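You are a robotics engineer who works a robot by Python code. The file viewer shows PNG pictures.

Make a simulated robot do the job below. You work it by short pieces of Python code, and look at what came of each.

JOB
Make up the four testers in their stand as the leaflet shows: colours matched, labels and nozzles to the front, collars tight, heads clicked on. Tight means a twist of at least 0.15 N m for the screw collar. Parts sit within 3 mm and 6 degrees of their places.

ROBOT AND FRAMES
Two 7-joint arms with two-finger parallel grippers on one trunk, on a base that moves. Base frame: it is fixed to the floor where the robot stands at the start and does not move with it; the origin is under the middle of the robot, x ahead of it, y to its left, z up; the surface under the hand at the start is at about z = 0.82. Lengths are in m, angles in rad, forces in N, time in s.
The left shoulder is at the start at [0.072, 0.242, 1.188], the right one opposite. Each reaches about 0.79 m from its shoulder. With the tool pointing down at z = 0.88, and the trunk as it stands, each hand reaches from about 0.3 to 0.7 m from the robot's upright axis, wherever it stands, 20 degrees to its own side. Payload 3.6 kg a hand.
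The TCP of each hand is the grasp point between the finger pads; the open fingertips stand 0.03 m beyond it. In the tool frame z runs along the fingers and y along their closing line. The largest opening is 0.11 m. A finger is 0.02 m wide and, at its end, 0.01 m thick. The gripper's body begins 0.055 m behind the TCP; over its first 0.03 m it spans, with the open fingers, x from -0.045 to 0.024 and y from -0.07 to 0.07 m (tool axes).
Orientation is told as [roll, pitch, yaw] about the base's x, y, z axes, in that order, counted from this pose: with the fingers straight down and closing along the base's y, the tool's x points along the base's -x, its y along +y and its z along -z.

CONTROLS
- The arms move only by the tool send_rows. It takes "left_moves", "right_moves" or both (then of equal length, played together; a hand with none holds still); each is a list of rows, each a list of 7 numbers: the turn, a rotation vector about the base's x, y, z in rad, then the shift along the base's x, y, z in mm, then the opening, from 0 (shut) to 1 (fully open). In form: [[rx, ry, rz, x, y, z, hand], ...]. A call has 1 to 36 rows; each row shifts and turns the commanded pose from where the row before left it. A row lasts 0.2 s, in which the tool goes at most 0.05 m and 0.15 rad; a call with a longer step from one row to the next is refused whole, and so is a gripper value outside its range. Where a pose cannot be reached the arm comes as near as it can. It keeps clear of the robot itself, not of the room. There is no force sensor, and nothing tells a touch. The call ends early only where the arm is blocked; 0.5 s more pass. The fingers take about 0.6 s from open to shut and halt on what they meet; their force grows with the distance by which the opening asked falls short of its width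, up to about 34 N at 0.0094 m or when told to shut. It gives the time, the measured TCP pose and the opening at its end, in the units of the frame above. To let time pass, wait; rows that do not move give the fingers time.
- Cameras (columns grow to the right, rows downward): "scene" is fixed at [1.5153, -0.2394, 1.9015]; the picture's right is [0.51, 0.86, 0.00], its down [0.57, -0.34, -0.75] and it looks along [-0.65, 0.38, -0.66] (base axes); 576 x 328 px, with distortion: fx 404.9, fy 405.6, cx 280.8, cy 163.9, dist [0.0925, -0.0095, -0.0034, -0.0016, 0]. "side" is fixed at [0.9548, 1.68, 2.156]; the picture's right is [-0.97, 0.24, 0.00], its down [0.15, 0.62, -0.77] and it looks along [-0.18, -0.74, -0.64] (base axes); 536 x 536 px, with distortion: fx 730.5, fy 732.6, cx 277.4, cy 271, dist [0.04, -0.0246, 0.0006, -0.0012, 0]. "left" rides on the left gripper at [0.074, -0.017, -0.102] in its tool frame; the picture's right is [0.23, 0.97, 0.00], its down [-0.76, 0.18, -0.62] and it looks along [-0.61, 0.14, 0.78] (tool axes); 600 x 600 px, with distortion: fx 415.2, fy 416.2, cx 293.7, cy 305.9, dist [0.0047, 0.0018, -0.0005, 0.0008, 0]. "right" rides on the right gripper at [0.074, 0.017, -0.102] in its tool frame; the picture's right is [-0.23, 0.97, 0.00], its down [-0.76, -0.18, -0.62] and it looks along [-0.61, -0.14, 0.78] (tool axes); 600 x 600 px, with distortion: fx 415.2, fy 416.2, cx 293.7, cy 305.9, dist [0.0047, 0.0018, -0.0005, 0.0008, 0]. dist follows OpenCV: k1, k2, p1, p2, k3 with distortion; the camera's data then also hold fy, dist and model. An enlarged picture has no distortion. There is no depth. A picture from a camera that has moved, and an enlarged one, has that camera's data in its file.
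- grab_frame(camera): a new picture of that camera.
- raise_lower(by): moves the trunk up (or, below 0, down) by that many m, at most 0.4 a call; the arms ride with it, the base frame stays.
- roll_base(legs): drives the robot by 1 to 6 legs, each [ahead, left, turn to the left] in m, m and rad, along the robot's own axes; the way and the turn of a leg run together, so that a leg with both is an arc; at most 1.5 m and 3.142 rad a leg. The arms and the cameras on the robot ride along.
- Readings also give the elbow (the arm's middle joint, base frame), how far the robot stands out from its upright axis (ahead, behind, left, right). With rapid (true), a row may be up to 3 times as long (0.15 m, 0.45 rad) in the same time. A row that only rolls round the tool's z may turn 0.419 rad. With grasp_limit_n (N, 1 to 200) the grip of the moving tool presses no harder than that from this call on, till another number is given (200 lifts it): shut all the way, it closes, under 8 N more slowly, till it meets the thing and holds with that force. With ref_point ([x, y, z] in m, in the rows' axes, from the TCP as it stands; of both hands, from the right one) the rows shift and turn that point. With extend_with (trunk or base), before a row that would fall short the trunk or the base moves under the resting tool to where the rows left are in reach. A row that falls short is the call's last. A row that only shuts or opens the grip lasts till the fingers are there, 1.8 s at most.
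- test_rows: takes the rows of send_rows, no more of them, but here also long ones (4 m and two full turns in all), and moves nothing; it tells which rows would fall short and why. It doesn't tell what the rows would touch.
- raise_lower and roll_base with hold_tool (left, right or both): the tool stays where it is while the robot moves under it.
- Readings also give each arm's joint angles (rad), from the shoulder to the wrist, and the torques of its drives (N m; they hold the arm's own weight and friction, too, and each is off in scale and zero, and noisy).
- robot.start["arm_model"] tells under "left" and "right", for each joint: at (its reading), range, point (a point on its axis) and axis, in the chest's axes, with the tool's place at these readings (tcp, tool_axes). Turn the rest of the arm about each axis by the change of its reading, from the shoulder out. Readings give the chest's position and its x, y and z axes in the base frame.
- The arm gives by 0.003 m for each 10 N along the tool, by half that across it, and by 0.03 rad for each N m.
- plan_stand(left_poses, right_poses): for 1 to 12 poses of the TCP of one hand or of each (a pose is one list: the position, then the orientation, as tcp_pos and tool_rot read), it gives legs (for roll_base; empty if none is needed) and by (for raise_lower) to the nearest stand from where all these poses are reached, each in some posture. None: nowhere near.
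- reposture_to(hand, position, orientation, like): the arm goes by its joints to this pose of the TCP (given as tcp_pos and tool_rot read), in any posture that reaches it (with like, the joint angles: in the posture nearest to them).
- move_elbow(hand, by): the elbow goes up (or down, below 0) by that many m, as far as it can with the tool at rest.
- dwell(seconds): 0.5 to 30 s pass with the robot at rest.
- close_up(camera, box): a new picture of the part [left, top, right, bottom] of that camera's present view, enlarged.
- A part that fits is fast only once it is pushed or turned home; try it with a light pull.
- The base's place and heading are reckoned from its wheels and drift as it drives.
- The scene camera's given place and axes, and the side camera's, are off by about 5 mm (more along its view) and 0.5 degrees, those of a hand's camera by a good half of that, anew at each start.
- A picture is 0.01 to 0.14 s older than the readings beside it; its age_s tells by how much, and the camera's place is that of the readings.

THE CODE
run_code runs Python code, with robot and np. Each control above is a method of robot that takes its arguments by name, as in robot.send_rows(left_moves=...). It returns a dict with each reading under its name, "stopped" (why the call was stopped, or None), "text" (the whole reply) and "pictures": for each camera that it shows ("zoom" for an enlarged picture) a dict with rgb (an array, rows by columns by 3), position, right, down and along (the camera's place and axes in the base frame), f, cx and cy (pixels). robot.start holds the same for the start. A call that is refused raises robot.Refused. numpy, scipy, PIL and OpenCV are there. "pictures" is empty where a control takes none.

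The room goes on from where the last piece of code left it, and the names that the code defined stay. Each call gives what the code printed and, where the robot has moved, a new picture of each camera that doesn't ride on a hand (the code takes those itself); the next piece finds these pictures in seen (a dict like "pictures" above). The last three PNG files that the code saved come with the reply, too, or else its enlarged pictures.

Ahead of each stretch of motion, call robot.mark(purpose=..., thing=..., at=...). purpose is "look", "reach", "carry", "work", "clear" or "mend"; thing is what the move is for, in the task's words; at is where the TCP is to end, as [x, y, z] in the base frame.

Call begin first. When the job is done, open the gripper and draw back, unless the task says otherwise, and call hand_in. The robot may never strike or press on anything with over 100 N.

Request:
begin()

```text
The code runs in /workdir/runs/start0.
time: 0.0
left_tcp_pos: [0.3375, 0.2824, 1.1387]
left_tool_rot: [-0.002, 0.0, 0.002]
left_opening: 0.1104
left_joint angles: [2.068, 1.197, -1.417, 2.279, 2.859, -2.334, 2.016]
left_joint torques: [7.31, -2.56, 4.49, -1.85, -0.01, -0.19, -0.02]
left_elbow: [0.2032, 0.5214, 1.2409]
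right_tcp_pos: [0.3446, -0.0566, 1.2281]
right_tool_rot: [-0.003, 0.001, 0.0]
right_opening: 0.1097
right_joint angles: [2.279, 0.401, -1.41, 1.88, -1.71, 2.175, -2.325]
right_joint torques: [11.77, 0.39, 6.09, -4.46, -0.13, 0.05, -0.06]
right_elbow: [0.3209, -0.3372, 1.3483]
trunk travel left (down, up): [-0.304, 0.459]
robot x, y, heading: [0.0021, -0.0015, -0.001]
stands out: [0.407, 0.27, 0.587, 0.397]
chest position: [0.0522, 0.0008, 1.1899]
chest axes: [[0.9895, 0.0, -0.1444], [0.0, 1.0, -0.0001], [0.1444, 0.0001, 0.9895]]
at 0 s; pictures: scene, side
```

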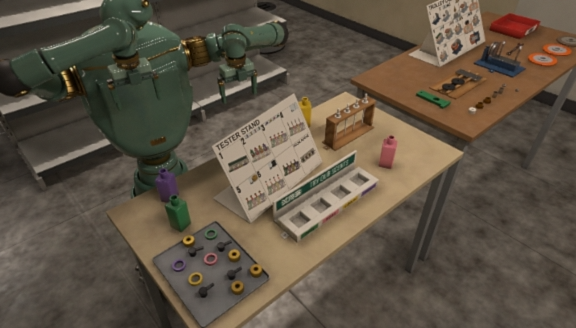

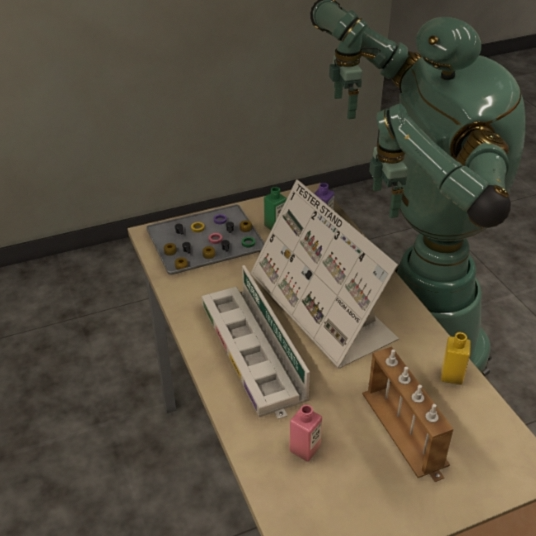

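```python
from PIL import Image
import json
print(robot.start.keys())
print(robot.start['text'][:3000])
print(robot.start['arm_model'])
def cu(cam, box, name=None):
    r = robot.close_up(camera=cam, box=box)
    p = r['pictures']['zoom']
    if name: Image.fromarray(p['rgb']).save(name+'.png')
    return p
p1=cu('scene',[205,85,335,225],'leaf_scene')
p2=cu('side',[245,170,405,375],'leaf_side')
print(p1['rgb'].shape,p2['rgb'].shape, {k:v for k,v in p1.items() if k!='rgb'})
```

```text
dict_keys(['stopped', 'text', 'time', 'left_tcp_pos', 'left_tool_rot', 'left_opening', 'left_joint angles', 'left_joint torques', 'left_elbow', 'right_tcp_pos', 'right_tool_rot', 'right_opening', 'right_joint angles', 'right_joint torques', 'right_elbow', 'trunk travel left (down, up)', 'robot x, y, heading', 'stands out', 'chest position', 'chest axes', 'pictures', 'arm_model'])
time: 0.0
left_tcp_pos: [0.3375, 0.2824, 1.1387]
left_tool_rot: [-0.002, 0.0, 0.002]
left_opening: 0.1104
left_joint angles: [2.068, 1.197, -1.417, 2.279, 2.859, -2.334, 2.016]
left_joint torques: [7.31, -2.56, 4.49, -1.85, -0.01, -0.19, -0.02]
left_elbow: [0.2032, 0.5214, 1.2409]
right_tcp_pos: [0.3446, -0.0566, 1.2281]
right_tool_rot: [-0.003, 0.001, 0.0]
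right_opening: 0.1097
right_joint angles: [2.279, 0.401, -1.41, 1.88, -1.71, 2.175, -2.325]
right_joint torques: [11.77, 0.39, 6.09, -4.46, -0.13, 0.05, -0.06]
right_elbow: [0.3209, -0.3372, 1.3483]
trunk travel left (down, up): [-0.304, 0.459]
robot x, y, heading: [0.0021, -0.0015, -0.001]
stands out: [0.407, 0.27, 0.587, 0.397]
chest position: [0.0522, 0.0008, 1.1899]
chest axes: [[0.9895, 0.0, -0.1444], [0.0, 1.0, -0.0001], [0.1444, 0.0001, 0.9895]]
{'left': {'at': [2.06874, 1.19782, -1.41738, 2.27923, 2.85833, -2.33368, 2.01586], 'range': [[-1.15192, 2.96706], [-0.40143, 2.56563], [-2.56563, 2.56563], [0.03491, 2.51327], [-2.86234, 2.86234], [-2.86234, 2.86234], [-3.00197, 3.00197]], 'point': [[0.0194, 0.1735, 0.0002], [0.0194, 0.2416, 0.0002], [0.0494, 0.3287, 0.0165], [0.1407, 0.5216, 0.0714], [0.194, 0.4543, 0.1158], [0.2626, 0.2821, 0.179], [0.2705, 0.2821, 0.1246]], 'axis': [[0.0, -1.0, -0.0001], [-0.4781, -0.0001, 0.8783], [-0.3201, -0.9312, -0.1743], [0.5975, -0.0556, -0.7999], [-0.35, 0.8795, -0.3226], [-0.8465, 0.3717, 0.3812], [-0.1451, 0.0005, 0.9894]], 'slides': [False, False, False, False, False, False, False], 'tcp': [0.2901, 0.282, -0.009], 'tool_axes': [[-0.9894, -0.0017, -0.1451], [-0.0016, 1.0, -0.0007], [0.1451, -0.0005, -0.9894]]}, 'right': {'at': [2.27905, 0.40177, -1.41092, 1.87937, -1.71042, 2.17398, -2.3253], 'range': [[-1.15192, 2.96706], [-0.40143, 2.56563], [-2.56563, 2.56563], [0.03491, 2.51327], [-2.86234, 2.86234], [-2.86234, 2.86234], [-3.00197, 3.00197]], 'point': [[0.0194, -0.1738, 0.0002], [0.0194, -0.2419, 0.0002], [0.0848, -0.2785, 0.0562], [0.243, -0.3374, 0.1979], [0.2611, -0.2495, 0.2338], [0.2549, -0.0567, 0.2676], [0.2628, -0.0566, 0.2132]], 'axis': [[0.0, -1.0, -0.0001], [0.6509, 0.0001, -0.7592], [0.6988, -0.391, 0.599], [-0.6898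, -0.1466, 0.709], [-0.0318, 0.9845, 0.1727], [-0.553, 0.5929, -0.5854], [0.1435, 0.0003, -0.9896]], 'slides': [False, False, False, False, False, False, False], 'tcp': [0.2822, -0.0566, 0.0796], 'tool_axes': [[-0.9896, -0.0006, -0.1435], [-0.0006, 1.0, 0.0002], [0.1435, 0.0003, -0.9896]]}}
(326, 576, 3) (536, 536, 3) {'position': array([ 1.5153, -0.2394,  1.9015]), 'right': array([0.5108, 0.8597, 0.    ]), 'down': array([ 0.5678, -0.3374, -0.7509]), 'along': array([-0.6455,  0.3836, -0.6604]), 'f': 949.0, 'cx': 312.9, 'cy': 183.4, 'age_s': 0.054}
at 0 s; pictures: leaf_scene.png, leaf_side.png
```

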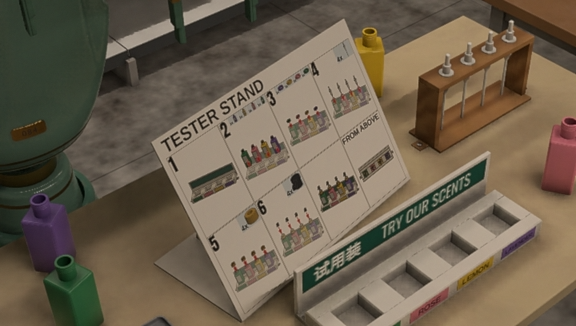

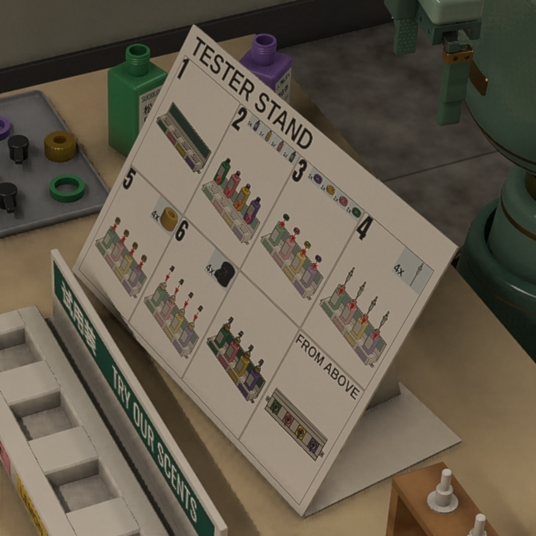

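```python
import cv2
def show(p,name,s=2):
    im=Image.fromarray(p['rgb'] if isinstance(p,dict) else p); im=im.resize((int(im.width*s),int(im.height*s)),Image.LANCZOS); im.save(name+'.png')
a=cu('side',[265,185,345,265]); show(a,'a')
b=cu('side',[315,220,395,300]); show(b,'b')
c=cu('side',[250,245,330,325]); show(c,'c')
```

```text
at 0 s; pictures: a.png, b.png, c.png
```

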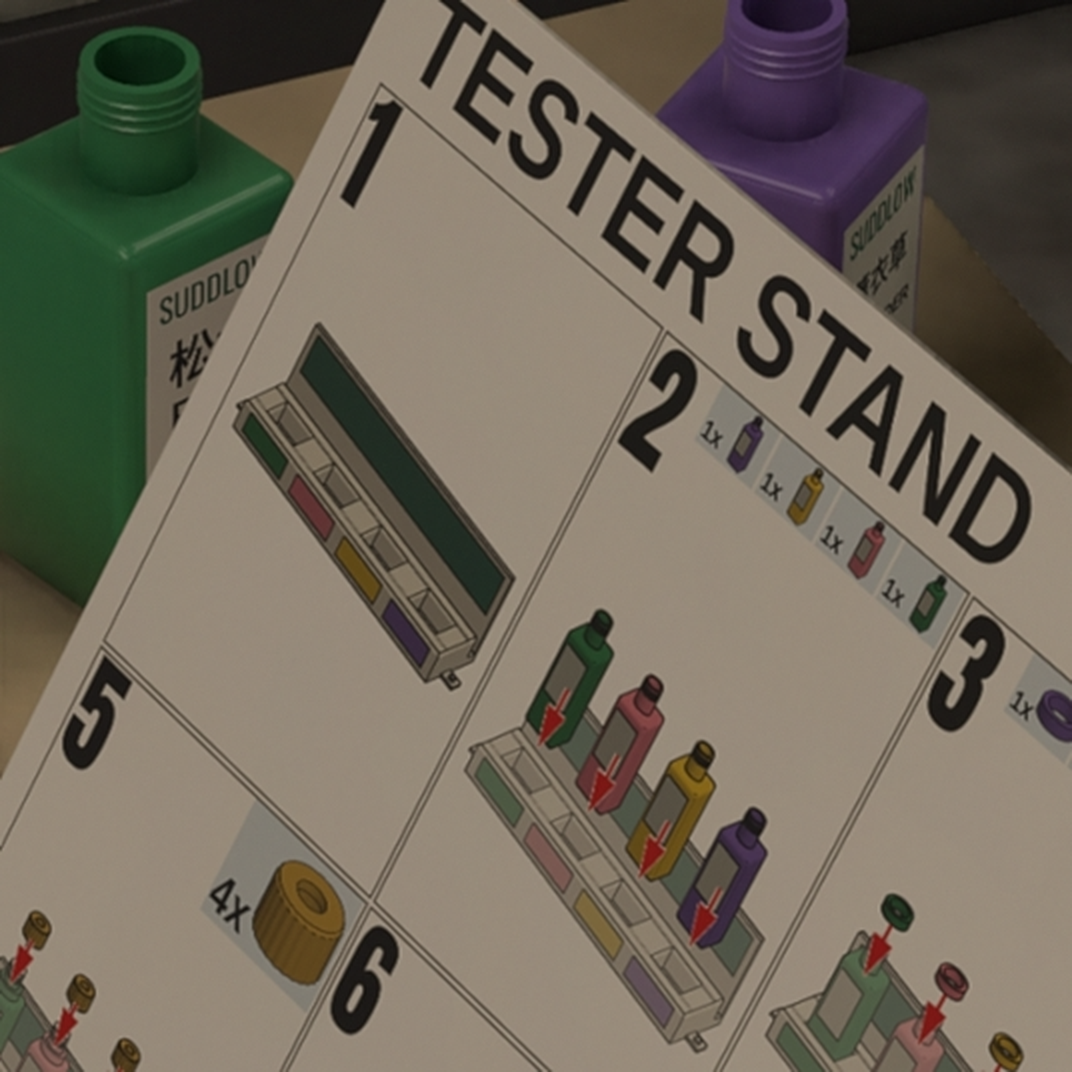

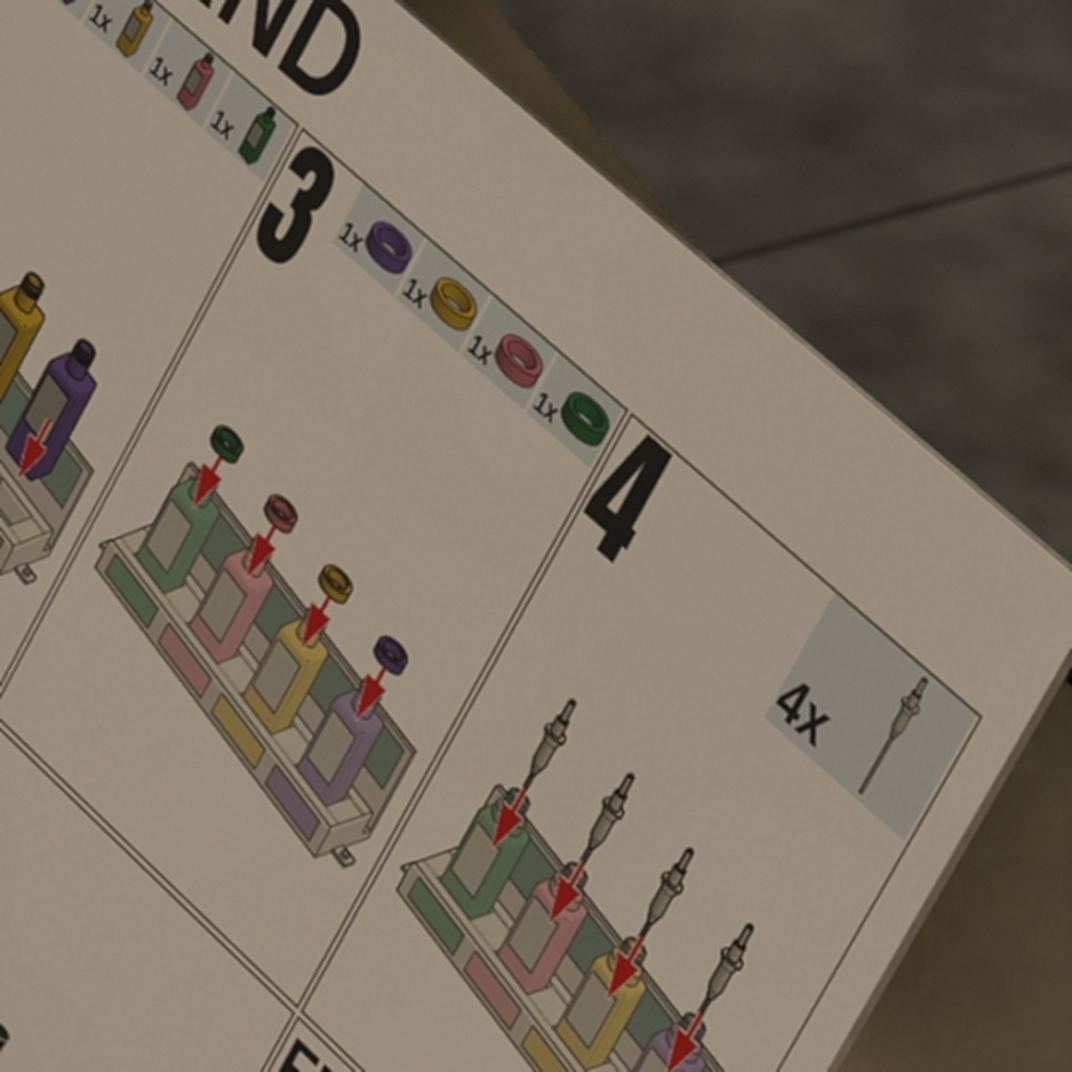

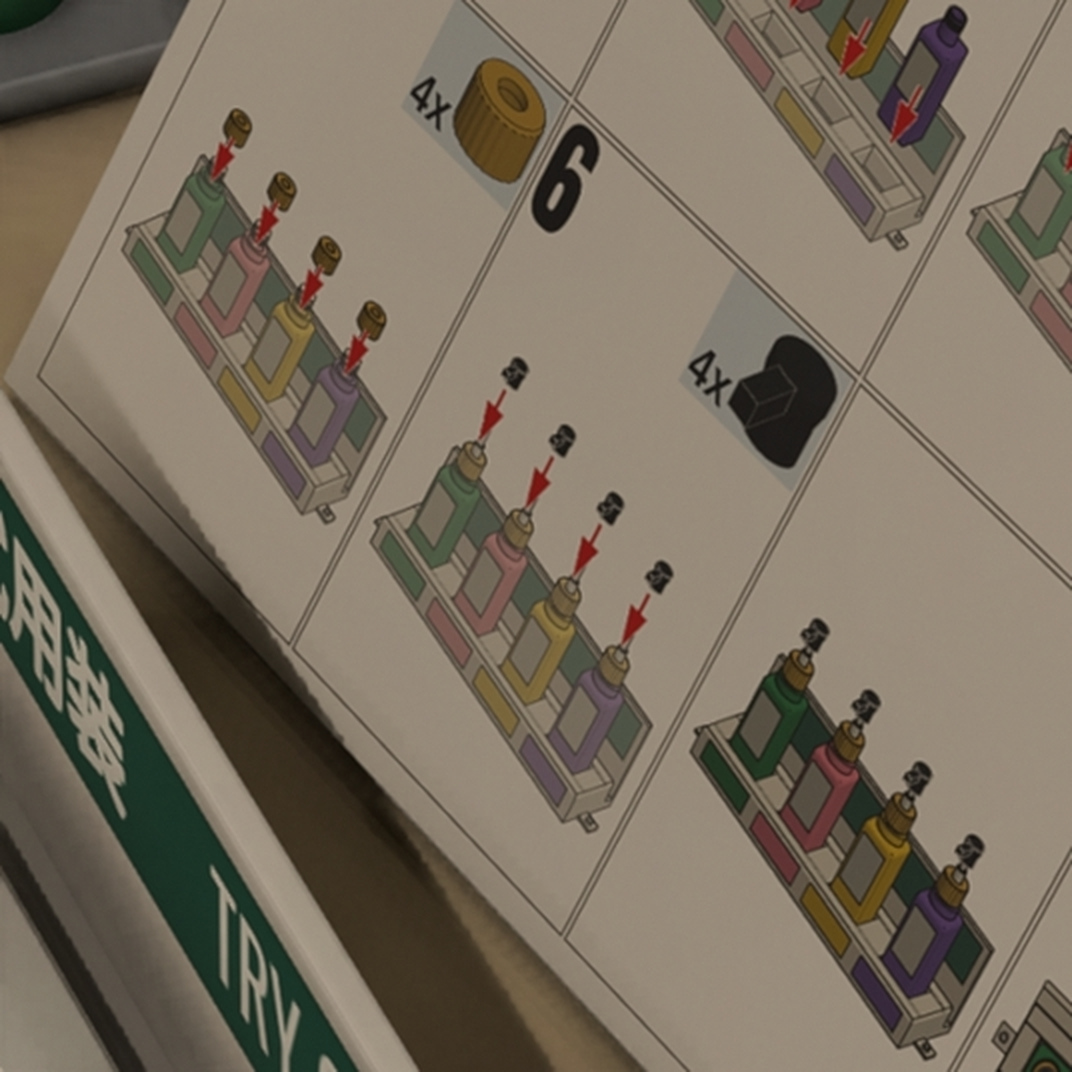

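```python
a=cu('side',[290,280,370,360]); show(a,'a')
b=cu('scene',[225,125,321,195]); show(b,'b')
c=cu('scene',[265,150,385,240]); show(c,'c')
```

```text
at 0 s; pictures: a.png, b.png, c.png
```

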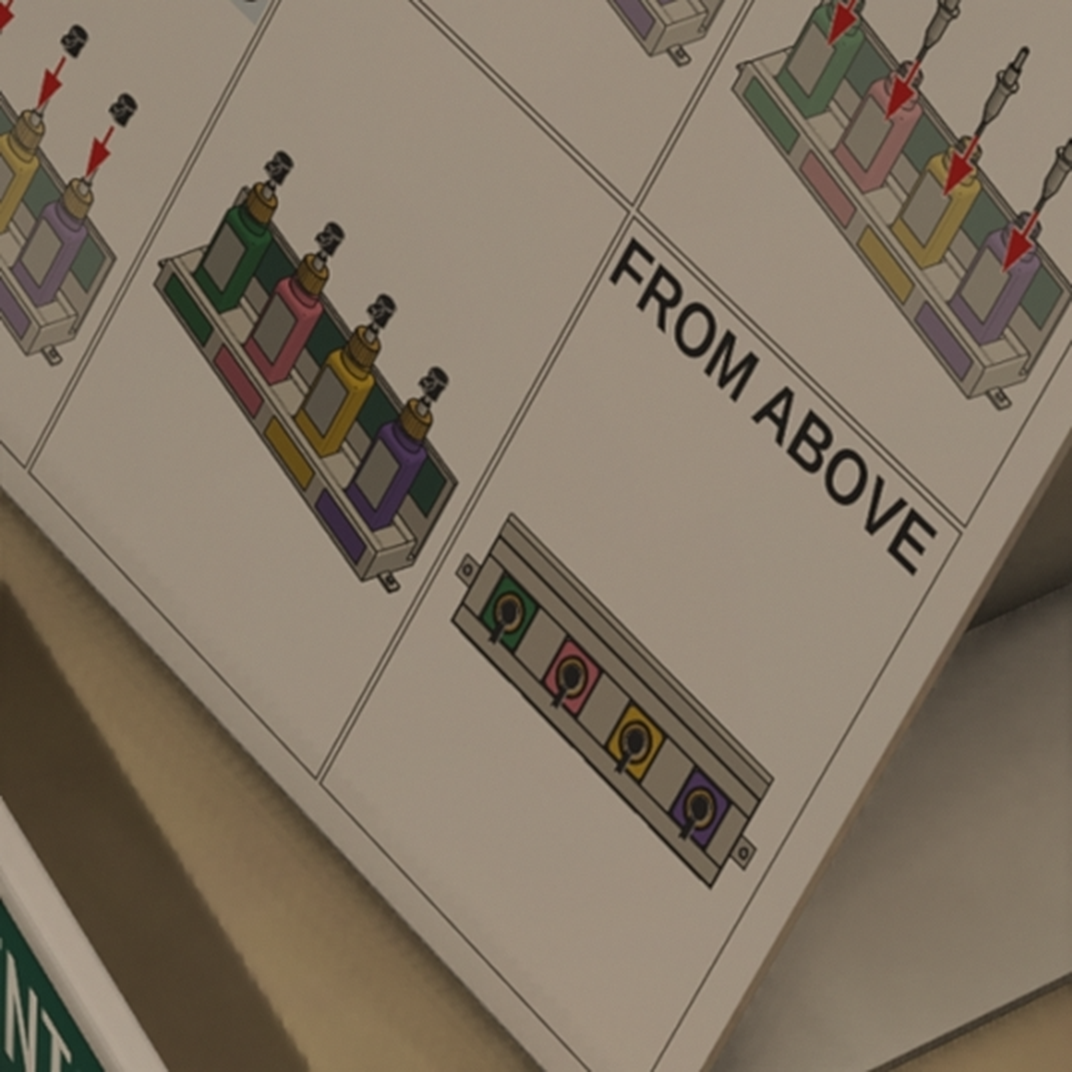

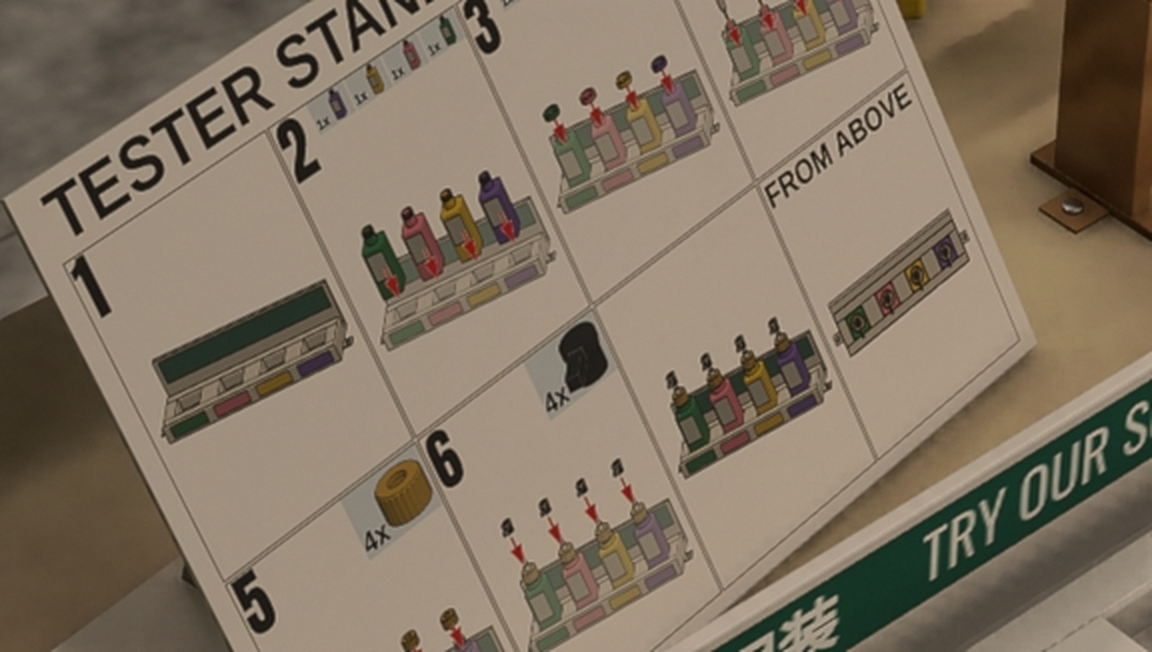

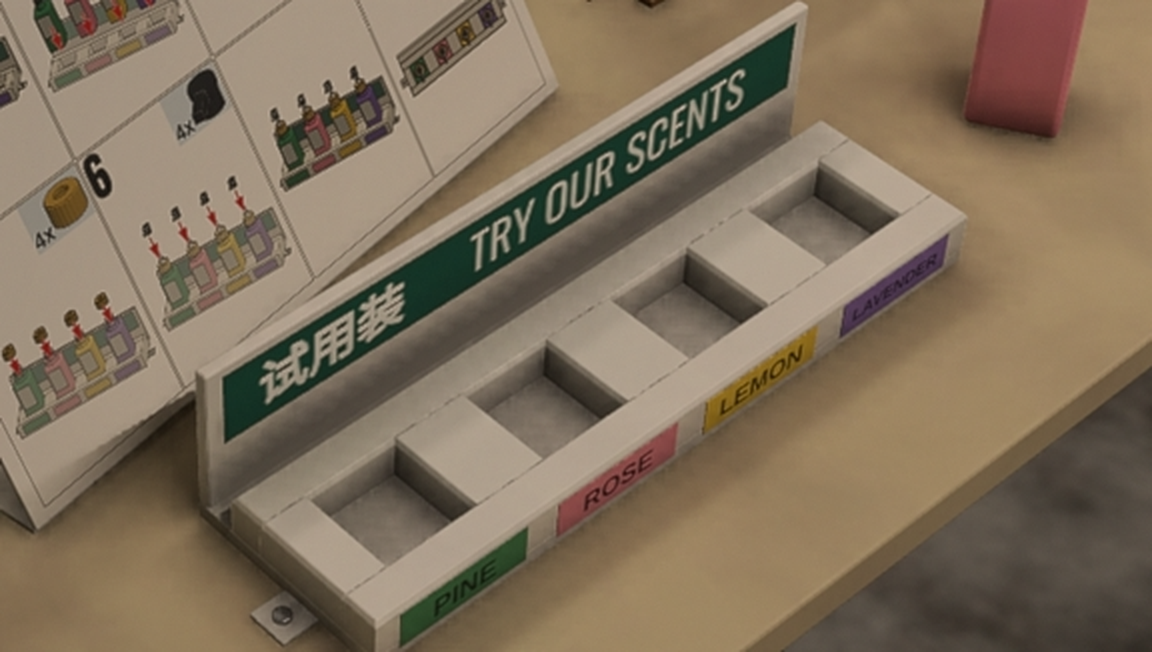

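```python
a=cu('scene',[150,215,275,328]); show(a,'a')
b=cu('side',[140,180,275,290]); show(b,'b')
c=cu('side',[350,325,485,485]); show(c,'c')
```

```text
at 0 s; pictures: a.png, b.png, c.png
```

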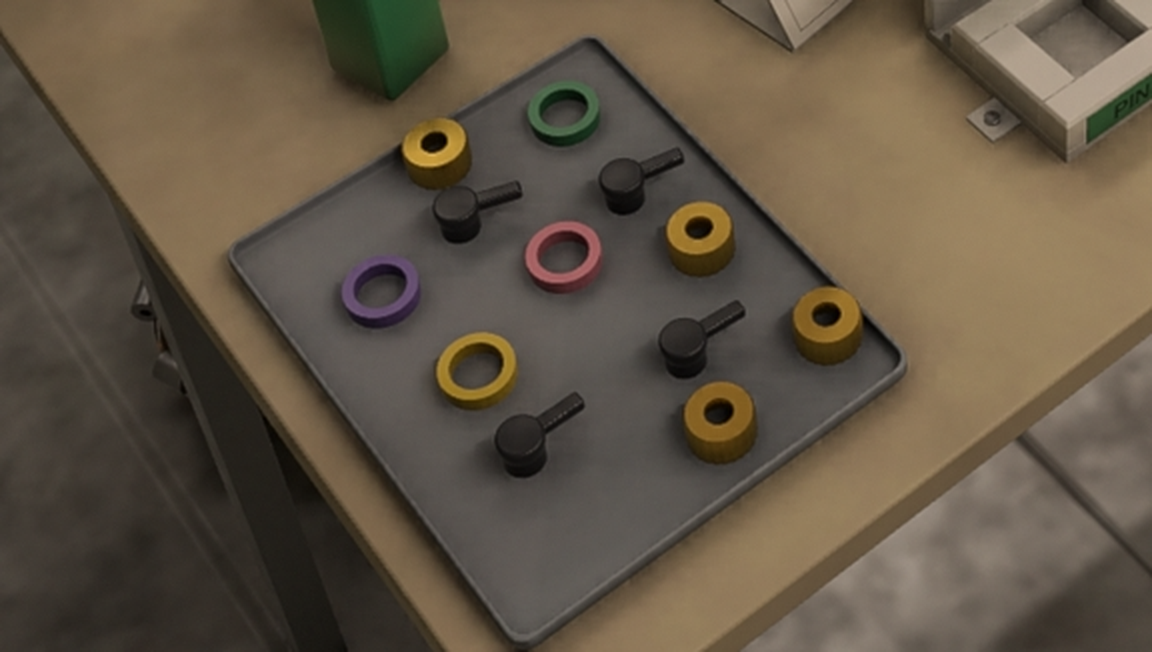

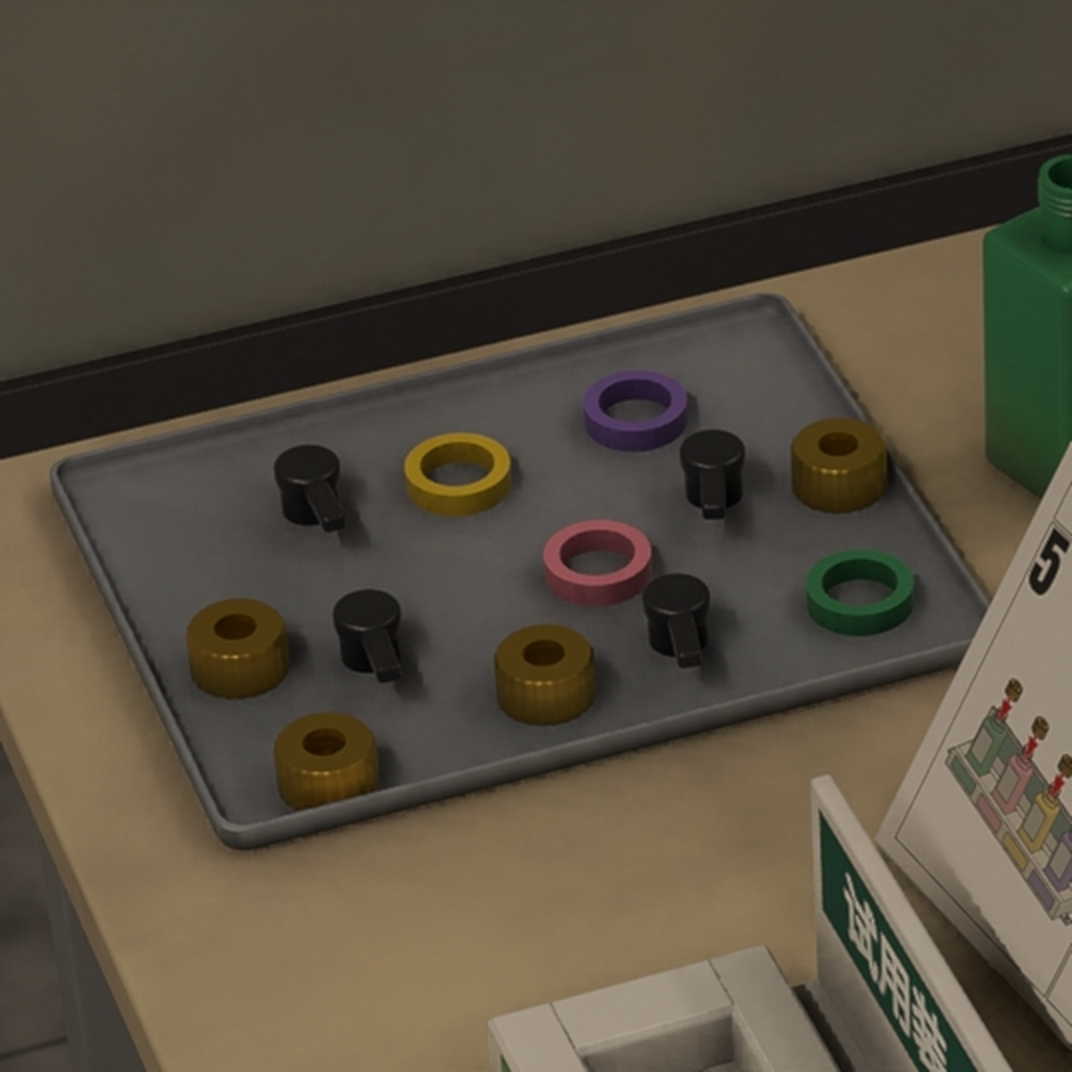

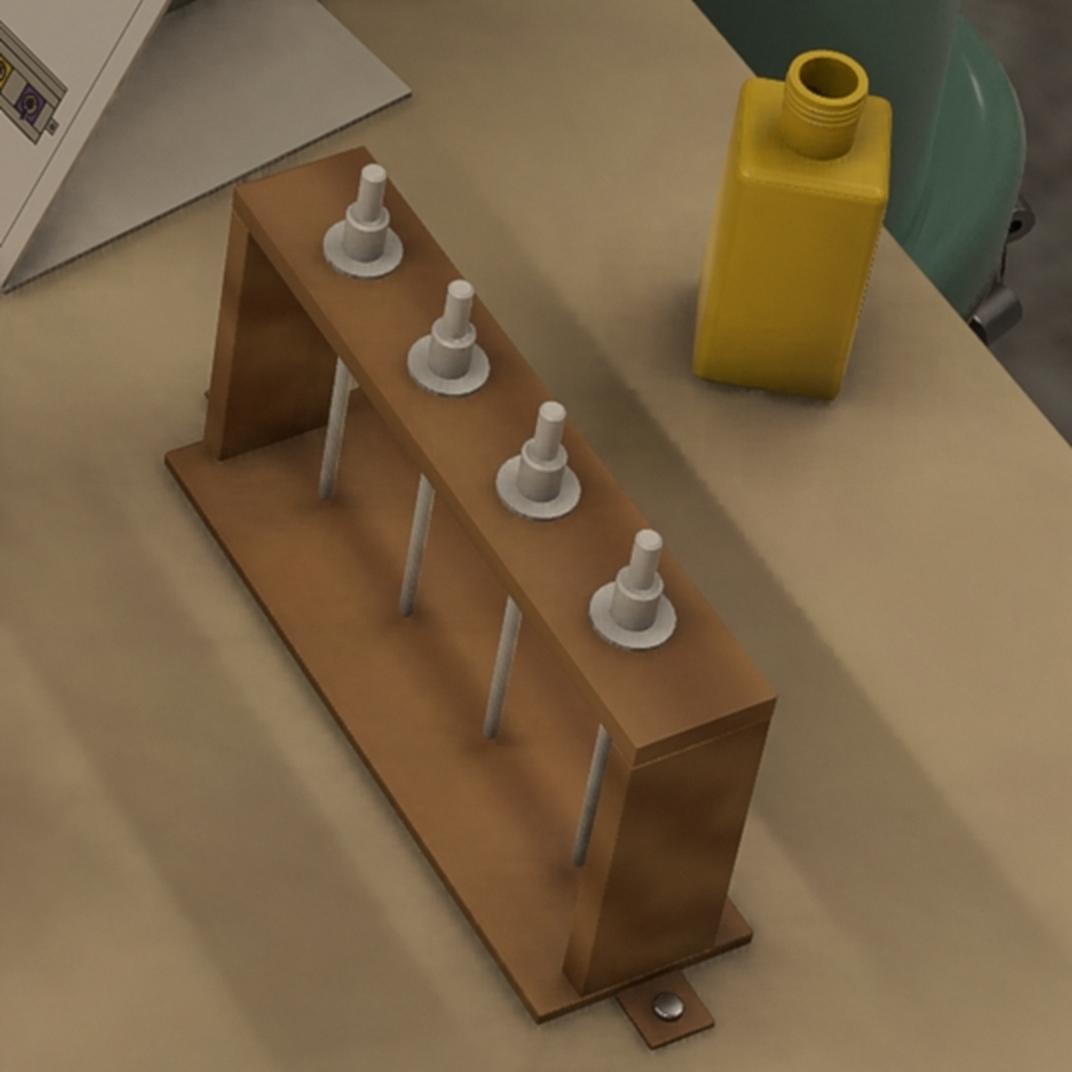

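```python
def grab(cam):
    r=robot.grab_frame(camera=cam); return r['pictures'][cam], r
L0,r=grab('left'); R0,r=grab('right')
print({k:v for k,v in L0.items() if k!='rgb'})
print({k:v for k,v in R0.items() if k!='rgb'})
print(r['text'])
show(L0,'a',1.6); show(R0,'b',1.6)
p1=cu('scene',[140,160,205,240]); p2=cu('side',[270,385,350,470]); p3=cu('scene',[280,85,410,175])
im=Image.new('RGB',(1152,862)); im.paste(Image.fromarray(p1['rgb']),(0,0)); im.paste(Image.fromarray(p3['rgb']),(576,0)); im.paste(Image.fromarray(p2['rgb']),(0,326)); im.save('c.png')
```

```text
{'position': array([0.2647, 0.2643, 1.242 ]), 'right': array([-2.294e-01,  9.734e-01,  3.000e-04]), 'down': array([0.7621, 0.1793, 0.6221]), 'along': array([ 0.6055,  0.1429, -0.7829]), 'f': 415.2, 'cx': 293.7, 'cy': 305.9, 'fy': 416.2, 'dist': array([ 0.0047,  0.0018, -0.0005,  0.0008,  0.    ]), 'model': 'radial', 'age_s': 0.052}
{'position': array([ 0.2705, -0.0399,  1.332 ]), 'right': array([ 0.228 ,  0.9737, -0.001 ]), 'down': array([ 0.7628, -0.1779,  0.6217]), 'along': array([ 0.6052, -0.1425, -0.7832]), 'f': 415.2, 'cx': 293.7, 'cy': 305.9, 'fy': 416.2, 'dist': array([ 0.0047,  0.0018, -0.0005,  0.0008,  0.    ]), 'model': 'radial', 'age_s': 0.028}
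taken
at 0 s; pictures: a.png, b.png, c.png
```

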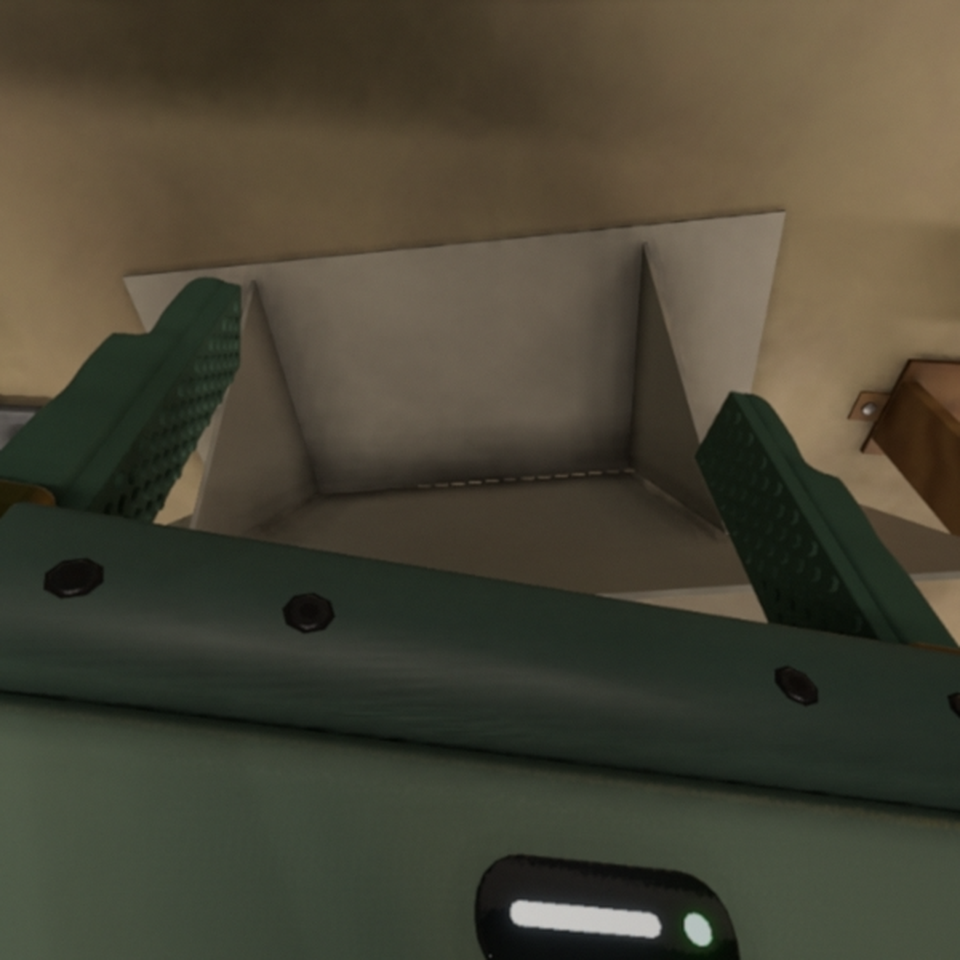

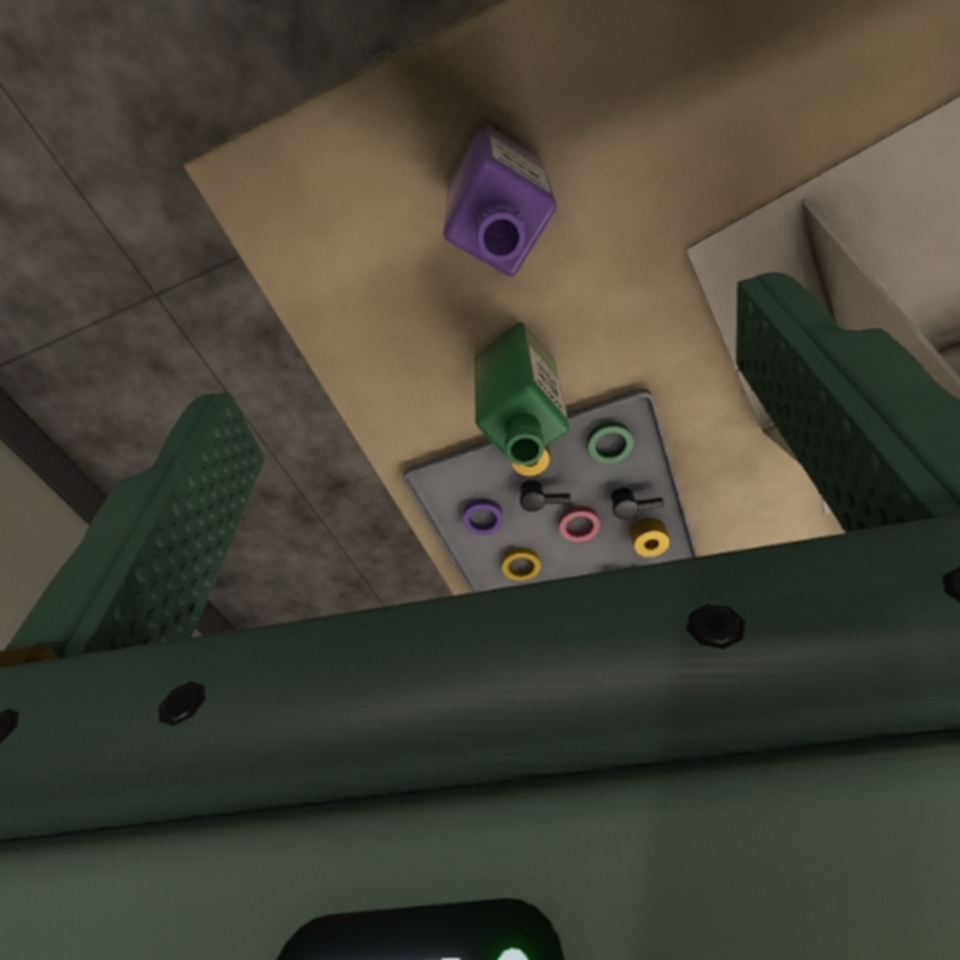

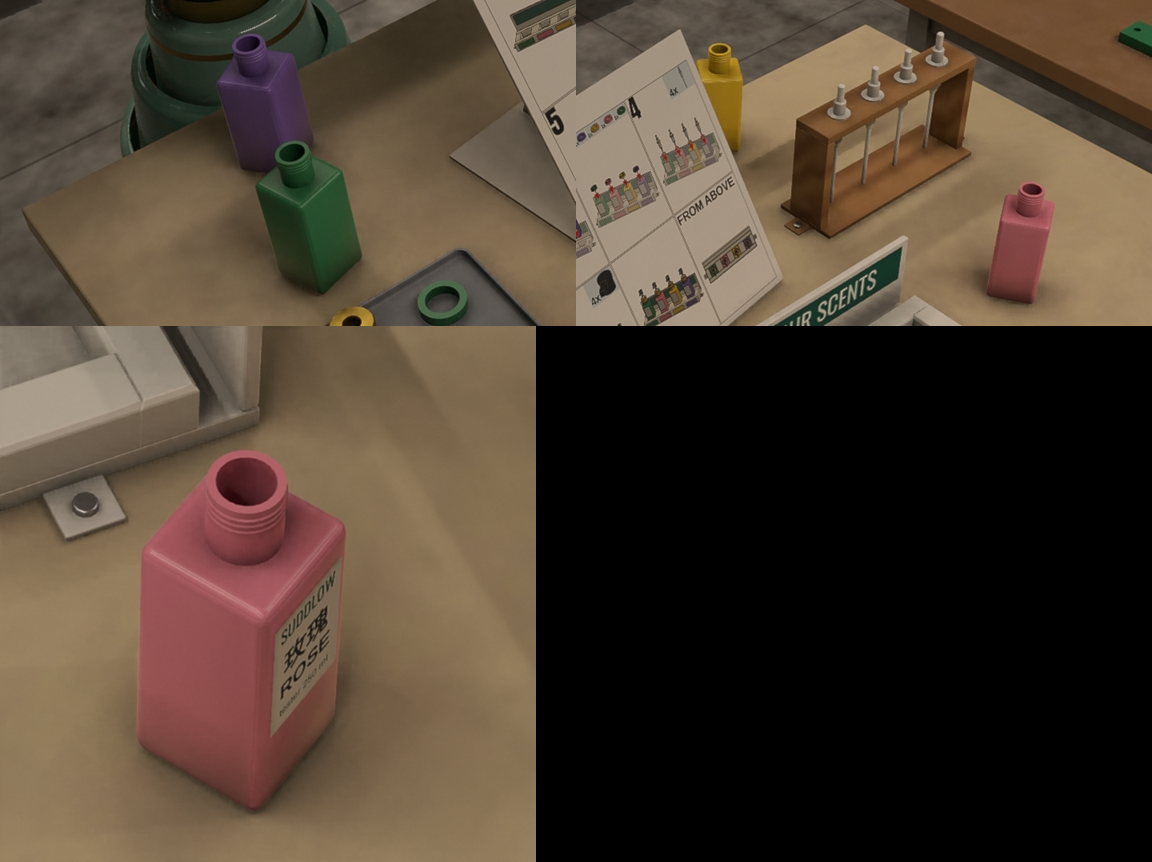

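```python
src = r'''
import numpy as np, cv2
from PIL import Image, ImageDraw
from scipy.spatial.transform import Rotation as Rot
from scipy.optimize import least_squares
def camR(p):
    R=np.array([p['right'],p['down'],p['along']],float).T
    U,_,Vt=np.linalg.svd(R); return U@Vt
def Kd(p):
    K=np.array([[p['f'],0,p['cx']],[0,p.get('fy',p['f']),p['cy']],[0,0,1.]]); d=np.array(p.get('dist',np.zeros(5)),float); return K,d
def ray(p,u,v):
    K,d=Kd(p); x=cv2.undistortPoints(np.array([[[u,v]]],float),K,d)[0,0]
    w=camR(p)@np.array([x[0],x[1],1.]); return np.array(p['position'],float), w/np.linalg.norm(w)
def proj(p,X):
    X=np.atleast_2d(np.array(X,float)); K,d=Kd(p); Xc=(X-p['position'])@camR(p)
    x=Xc[:,0]/Xc[:,2]; y=Xc[:,1]/Xc[:,2]; r2=x*x+y*y
    k=1+d[0]*r2+d[1]*r2*r2+d[4]*r2**3
    xd=x*k+2*d[2]*x*y+d[3]*(r2+2*x*x); yd=y*k+d[2]*(r2+2*y*y)+2*d[3]*x*y
    return np.c_[K[0,0]*xd+K[0,2],K[1,1]*yd+K[1,2]]
def onz(p,u,v,z):
    o,w=ray(p,u,v); return o+w*(z-o[2])/w[2]
def tri(obs):
    A=np.zeros((3,3)); b=np.zeros(3); rs=[ray(*o) for o in obs]
    for o,w in rs:
        M=np.eye(3)-np.outer(w,w); A+=M; b+=M@o
    X=np.linalg.solve(A,b)
    return X,[round(1000*np.linalg.norm(np.cross(X-o,w)),1) for o,w in rs]
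'''
open('vt.py','w').write(src); exec(src)
np.set_printoptions(precision=4,suppress=True,linewidth=160)
S0=robot.start['pictures']['scene']; D0=robot.start['pictures']['side']
print(S0.keys())
pts={'purple':((163,171),(324,186)),'green':((174,198),(275,190)),'pink':((391,138),(307,410)),'yellow':((305,99),(460,337)),
'leafTL':((213,148),(297,180)),'leafTR':((294,94),(397,262)),'leafBL':((251,221),(252,274)),'leafBR':((322,163),(338,367)),
'standFR':((378,179),(259,406)),'backTL':((274,203),(243,267)),'backTR':((356,151),(308,373)),'pump4':((366,96),(434,405)),'pump1':((339,110),(393,350)),
'trayc':((269,278),(168,273)),'trayfar':((207,327),(146,226))}
for k,(a,b) in pts.items(): print(k,*tri([(S0,*a),(D0,*b)]))
for uv in [(108,210),(351,91),(463,153)]: print(onz(S0,*uv,0.82))
for uv in [(128,228),(262,535)]: print(onz(D0,*uv,0.82))
```

```text
dict_keys(['position', 'right', 'down', 'along', 'f', 'cx', 'cy', 'fy', 'dist', 'model', 'age_s', 'rgb'])
purple [ 0.3927 -0.0569  0.9472] [np.float64(9.3), np.float64(9.3)]
green [ 0.5396 -0.0693  0.949 ] [np.float64(8.9), np.float64(8.9)]
pink [0.6682 0.7455 0.9555] [np.float64(7.1), np.float64(7.1)]
yellow [0.2661 0.6209 0.9514] [np.float64(6.2), np.float64(6.2)]
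leafTL [0.5184 0.0907 1.0791] [np.float64(10.7), np.float64(10.7)]
leafTR [0.3848 0.4845 1.0852] [np.float64(9.4), np.float64(9.4)]
leafBL [0.6582 0.1431 0.8257] [np.float64(8.3), np.float64(8.3)]
leafBR [0.5289 0.5339 0.8227] [np.float64(9.7), np.float64(9.7)]
standFR [0.747  0.6334 0.8596] [np.float64(7.1), np.float64(7.1)]
backTL [0.6966 0.2135 0.9146] [np.float64(9.4), np.float64(9.4)]
backTR [0.6286 0.6158 0.9186] [np.float64(6.9), np.float64(6.9)]
pump4 [0.4229 0.8206 0.9872] [np.float64(8.5), np.float64(8.5)]
pump1 [0.4505 0.659  0.9897] [np.float64(8.9), np.float64(8.9)]
trayc [0.8876 0.0849 0.8281] [np.float64(8.9), np.float64(8.9)]
trayfar [ 0.9297 -0.1367  0.8349] [np.float64(14.8), np.float64(14.8)]
[ 0.3597 -0.2606  0.82  ]
[0.1621 0.9766 0.82  ]
[0.7833 1.0648 0.82  ]
[ 0.9707 -0.1731  0.82  ]
[0.7988 0.9149 0.82  ]
at 0 s; pictures: none, as the robot has not moved
```

```python
for uv in [(0,268),(130,247),(380,205),(0,535),(0,400),(535,535),(535,300),(166,412)]: print('side floor',uv,onz(D0,*uv,0))
for uv in [(0,327),(575,327),(575,200),(575,100),(412,270),(430,255),(0,200),(50,187),(290,85),(525,165),(288,327)]: print('scene floor',uv,onz(S0,*uv,0))
show(S0,'a',2.2); show(D0,'b',2)
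p=cu('side',[380,180,536,400]); show(p,'c')
for pos in ([0.72,0.42,0.97],[0.39,-0.057,0.92],[0.27,0.62,0.92]):
    for h in ('left','right'):
        try:
            r=robot.plan_stand(**{h+'_poses':[pos+[0,0,0]]}); print(h,pos,r['text'])
        except Exception as e: print(e)
```

```text
side floor (0, 268) [ 1.5741 -1.1397  0.    ]
side floor (130, 247) [ 0.9842 -1.1558  0.    ]
side floor (380, 205) [-0.2937 -1.2021  0.    ]
side floor (0, 535) [1.5131 0.2421 0.    ]
side floor (0, 400) [ 1.5394 -0.3318  0.    ]
side floor (535, 535) [-0.1452  0.65    0.    ]
side floor (535, 300) [-0.7032 -0.3579  0.    ]
side floor (166, 412) [ 0.9407 -0.1232  0.    ]
scene floor (0, 327) [-0.0148 -0.8667  0.    ]
scene floor (575, 327) [ 1.3697  1.4618 -0.    ]
scene floor (575, 200) [ 0.8892  2.2625 -0.    ]
scene floor (575, 100) [0.2177 3.3442 0.    ]
scene floor (412, 270) [0.7703 1.032  0.    ]
scene floor (430, 255) [0.7486 1.1888 0.    ]
scene floor (0, 200) [-0.9372 -0.8099  0.    ]
scene floor (50, 187) [-0.9096 -0.5403 -0.    ]
scene floor (290, 85) [-1.2301  1.4893  0.    ]
scene floor (525, 165) [0.5301 2.3027 0.    ]
scene floor (288, 327) [0.7017 0.2851 0.    ]
left [0.72, 0.42, 0.97] legs: [[0.15, 0.075, 0.0], [0.0, 0.0, -0.262]]
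by: 0.0
right [0.72, 0.42, 0.97] legs: [[0.15, 0.3, 0.0], [0.0, 0.0, 0.524]]
by: 0.0
left [0.39, -0.057, 0.92] legs: []
by: 0.0
right [0.39, -0.057, 0.92] legs: []
by: 0.0
left [0.27, 0.62, 0.92] legs: []
by: 0.0
right [0.27, 0.62, 0.92] legs: [[0.0, 0.45, 0.0]]
by: 0.0
at 0 s; pictures: scene, side, a.png, b.png, c.png
```

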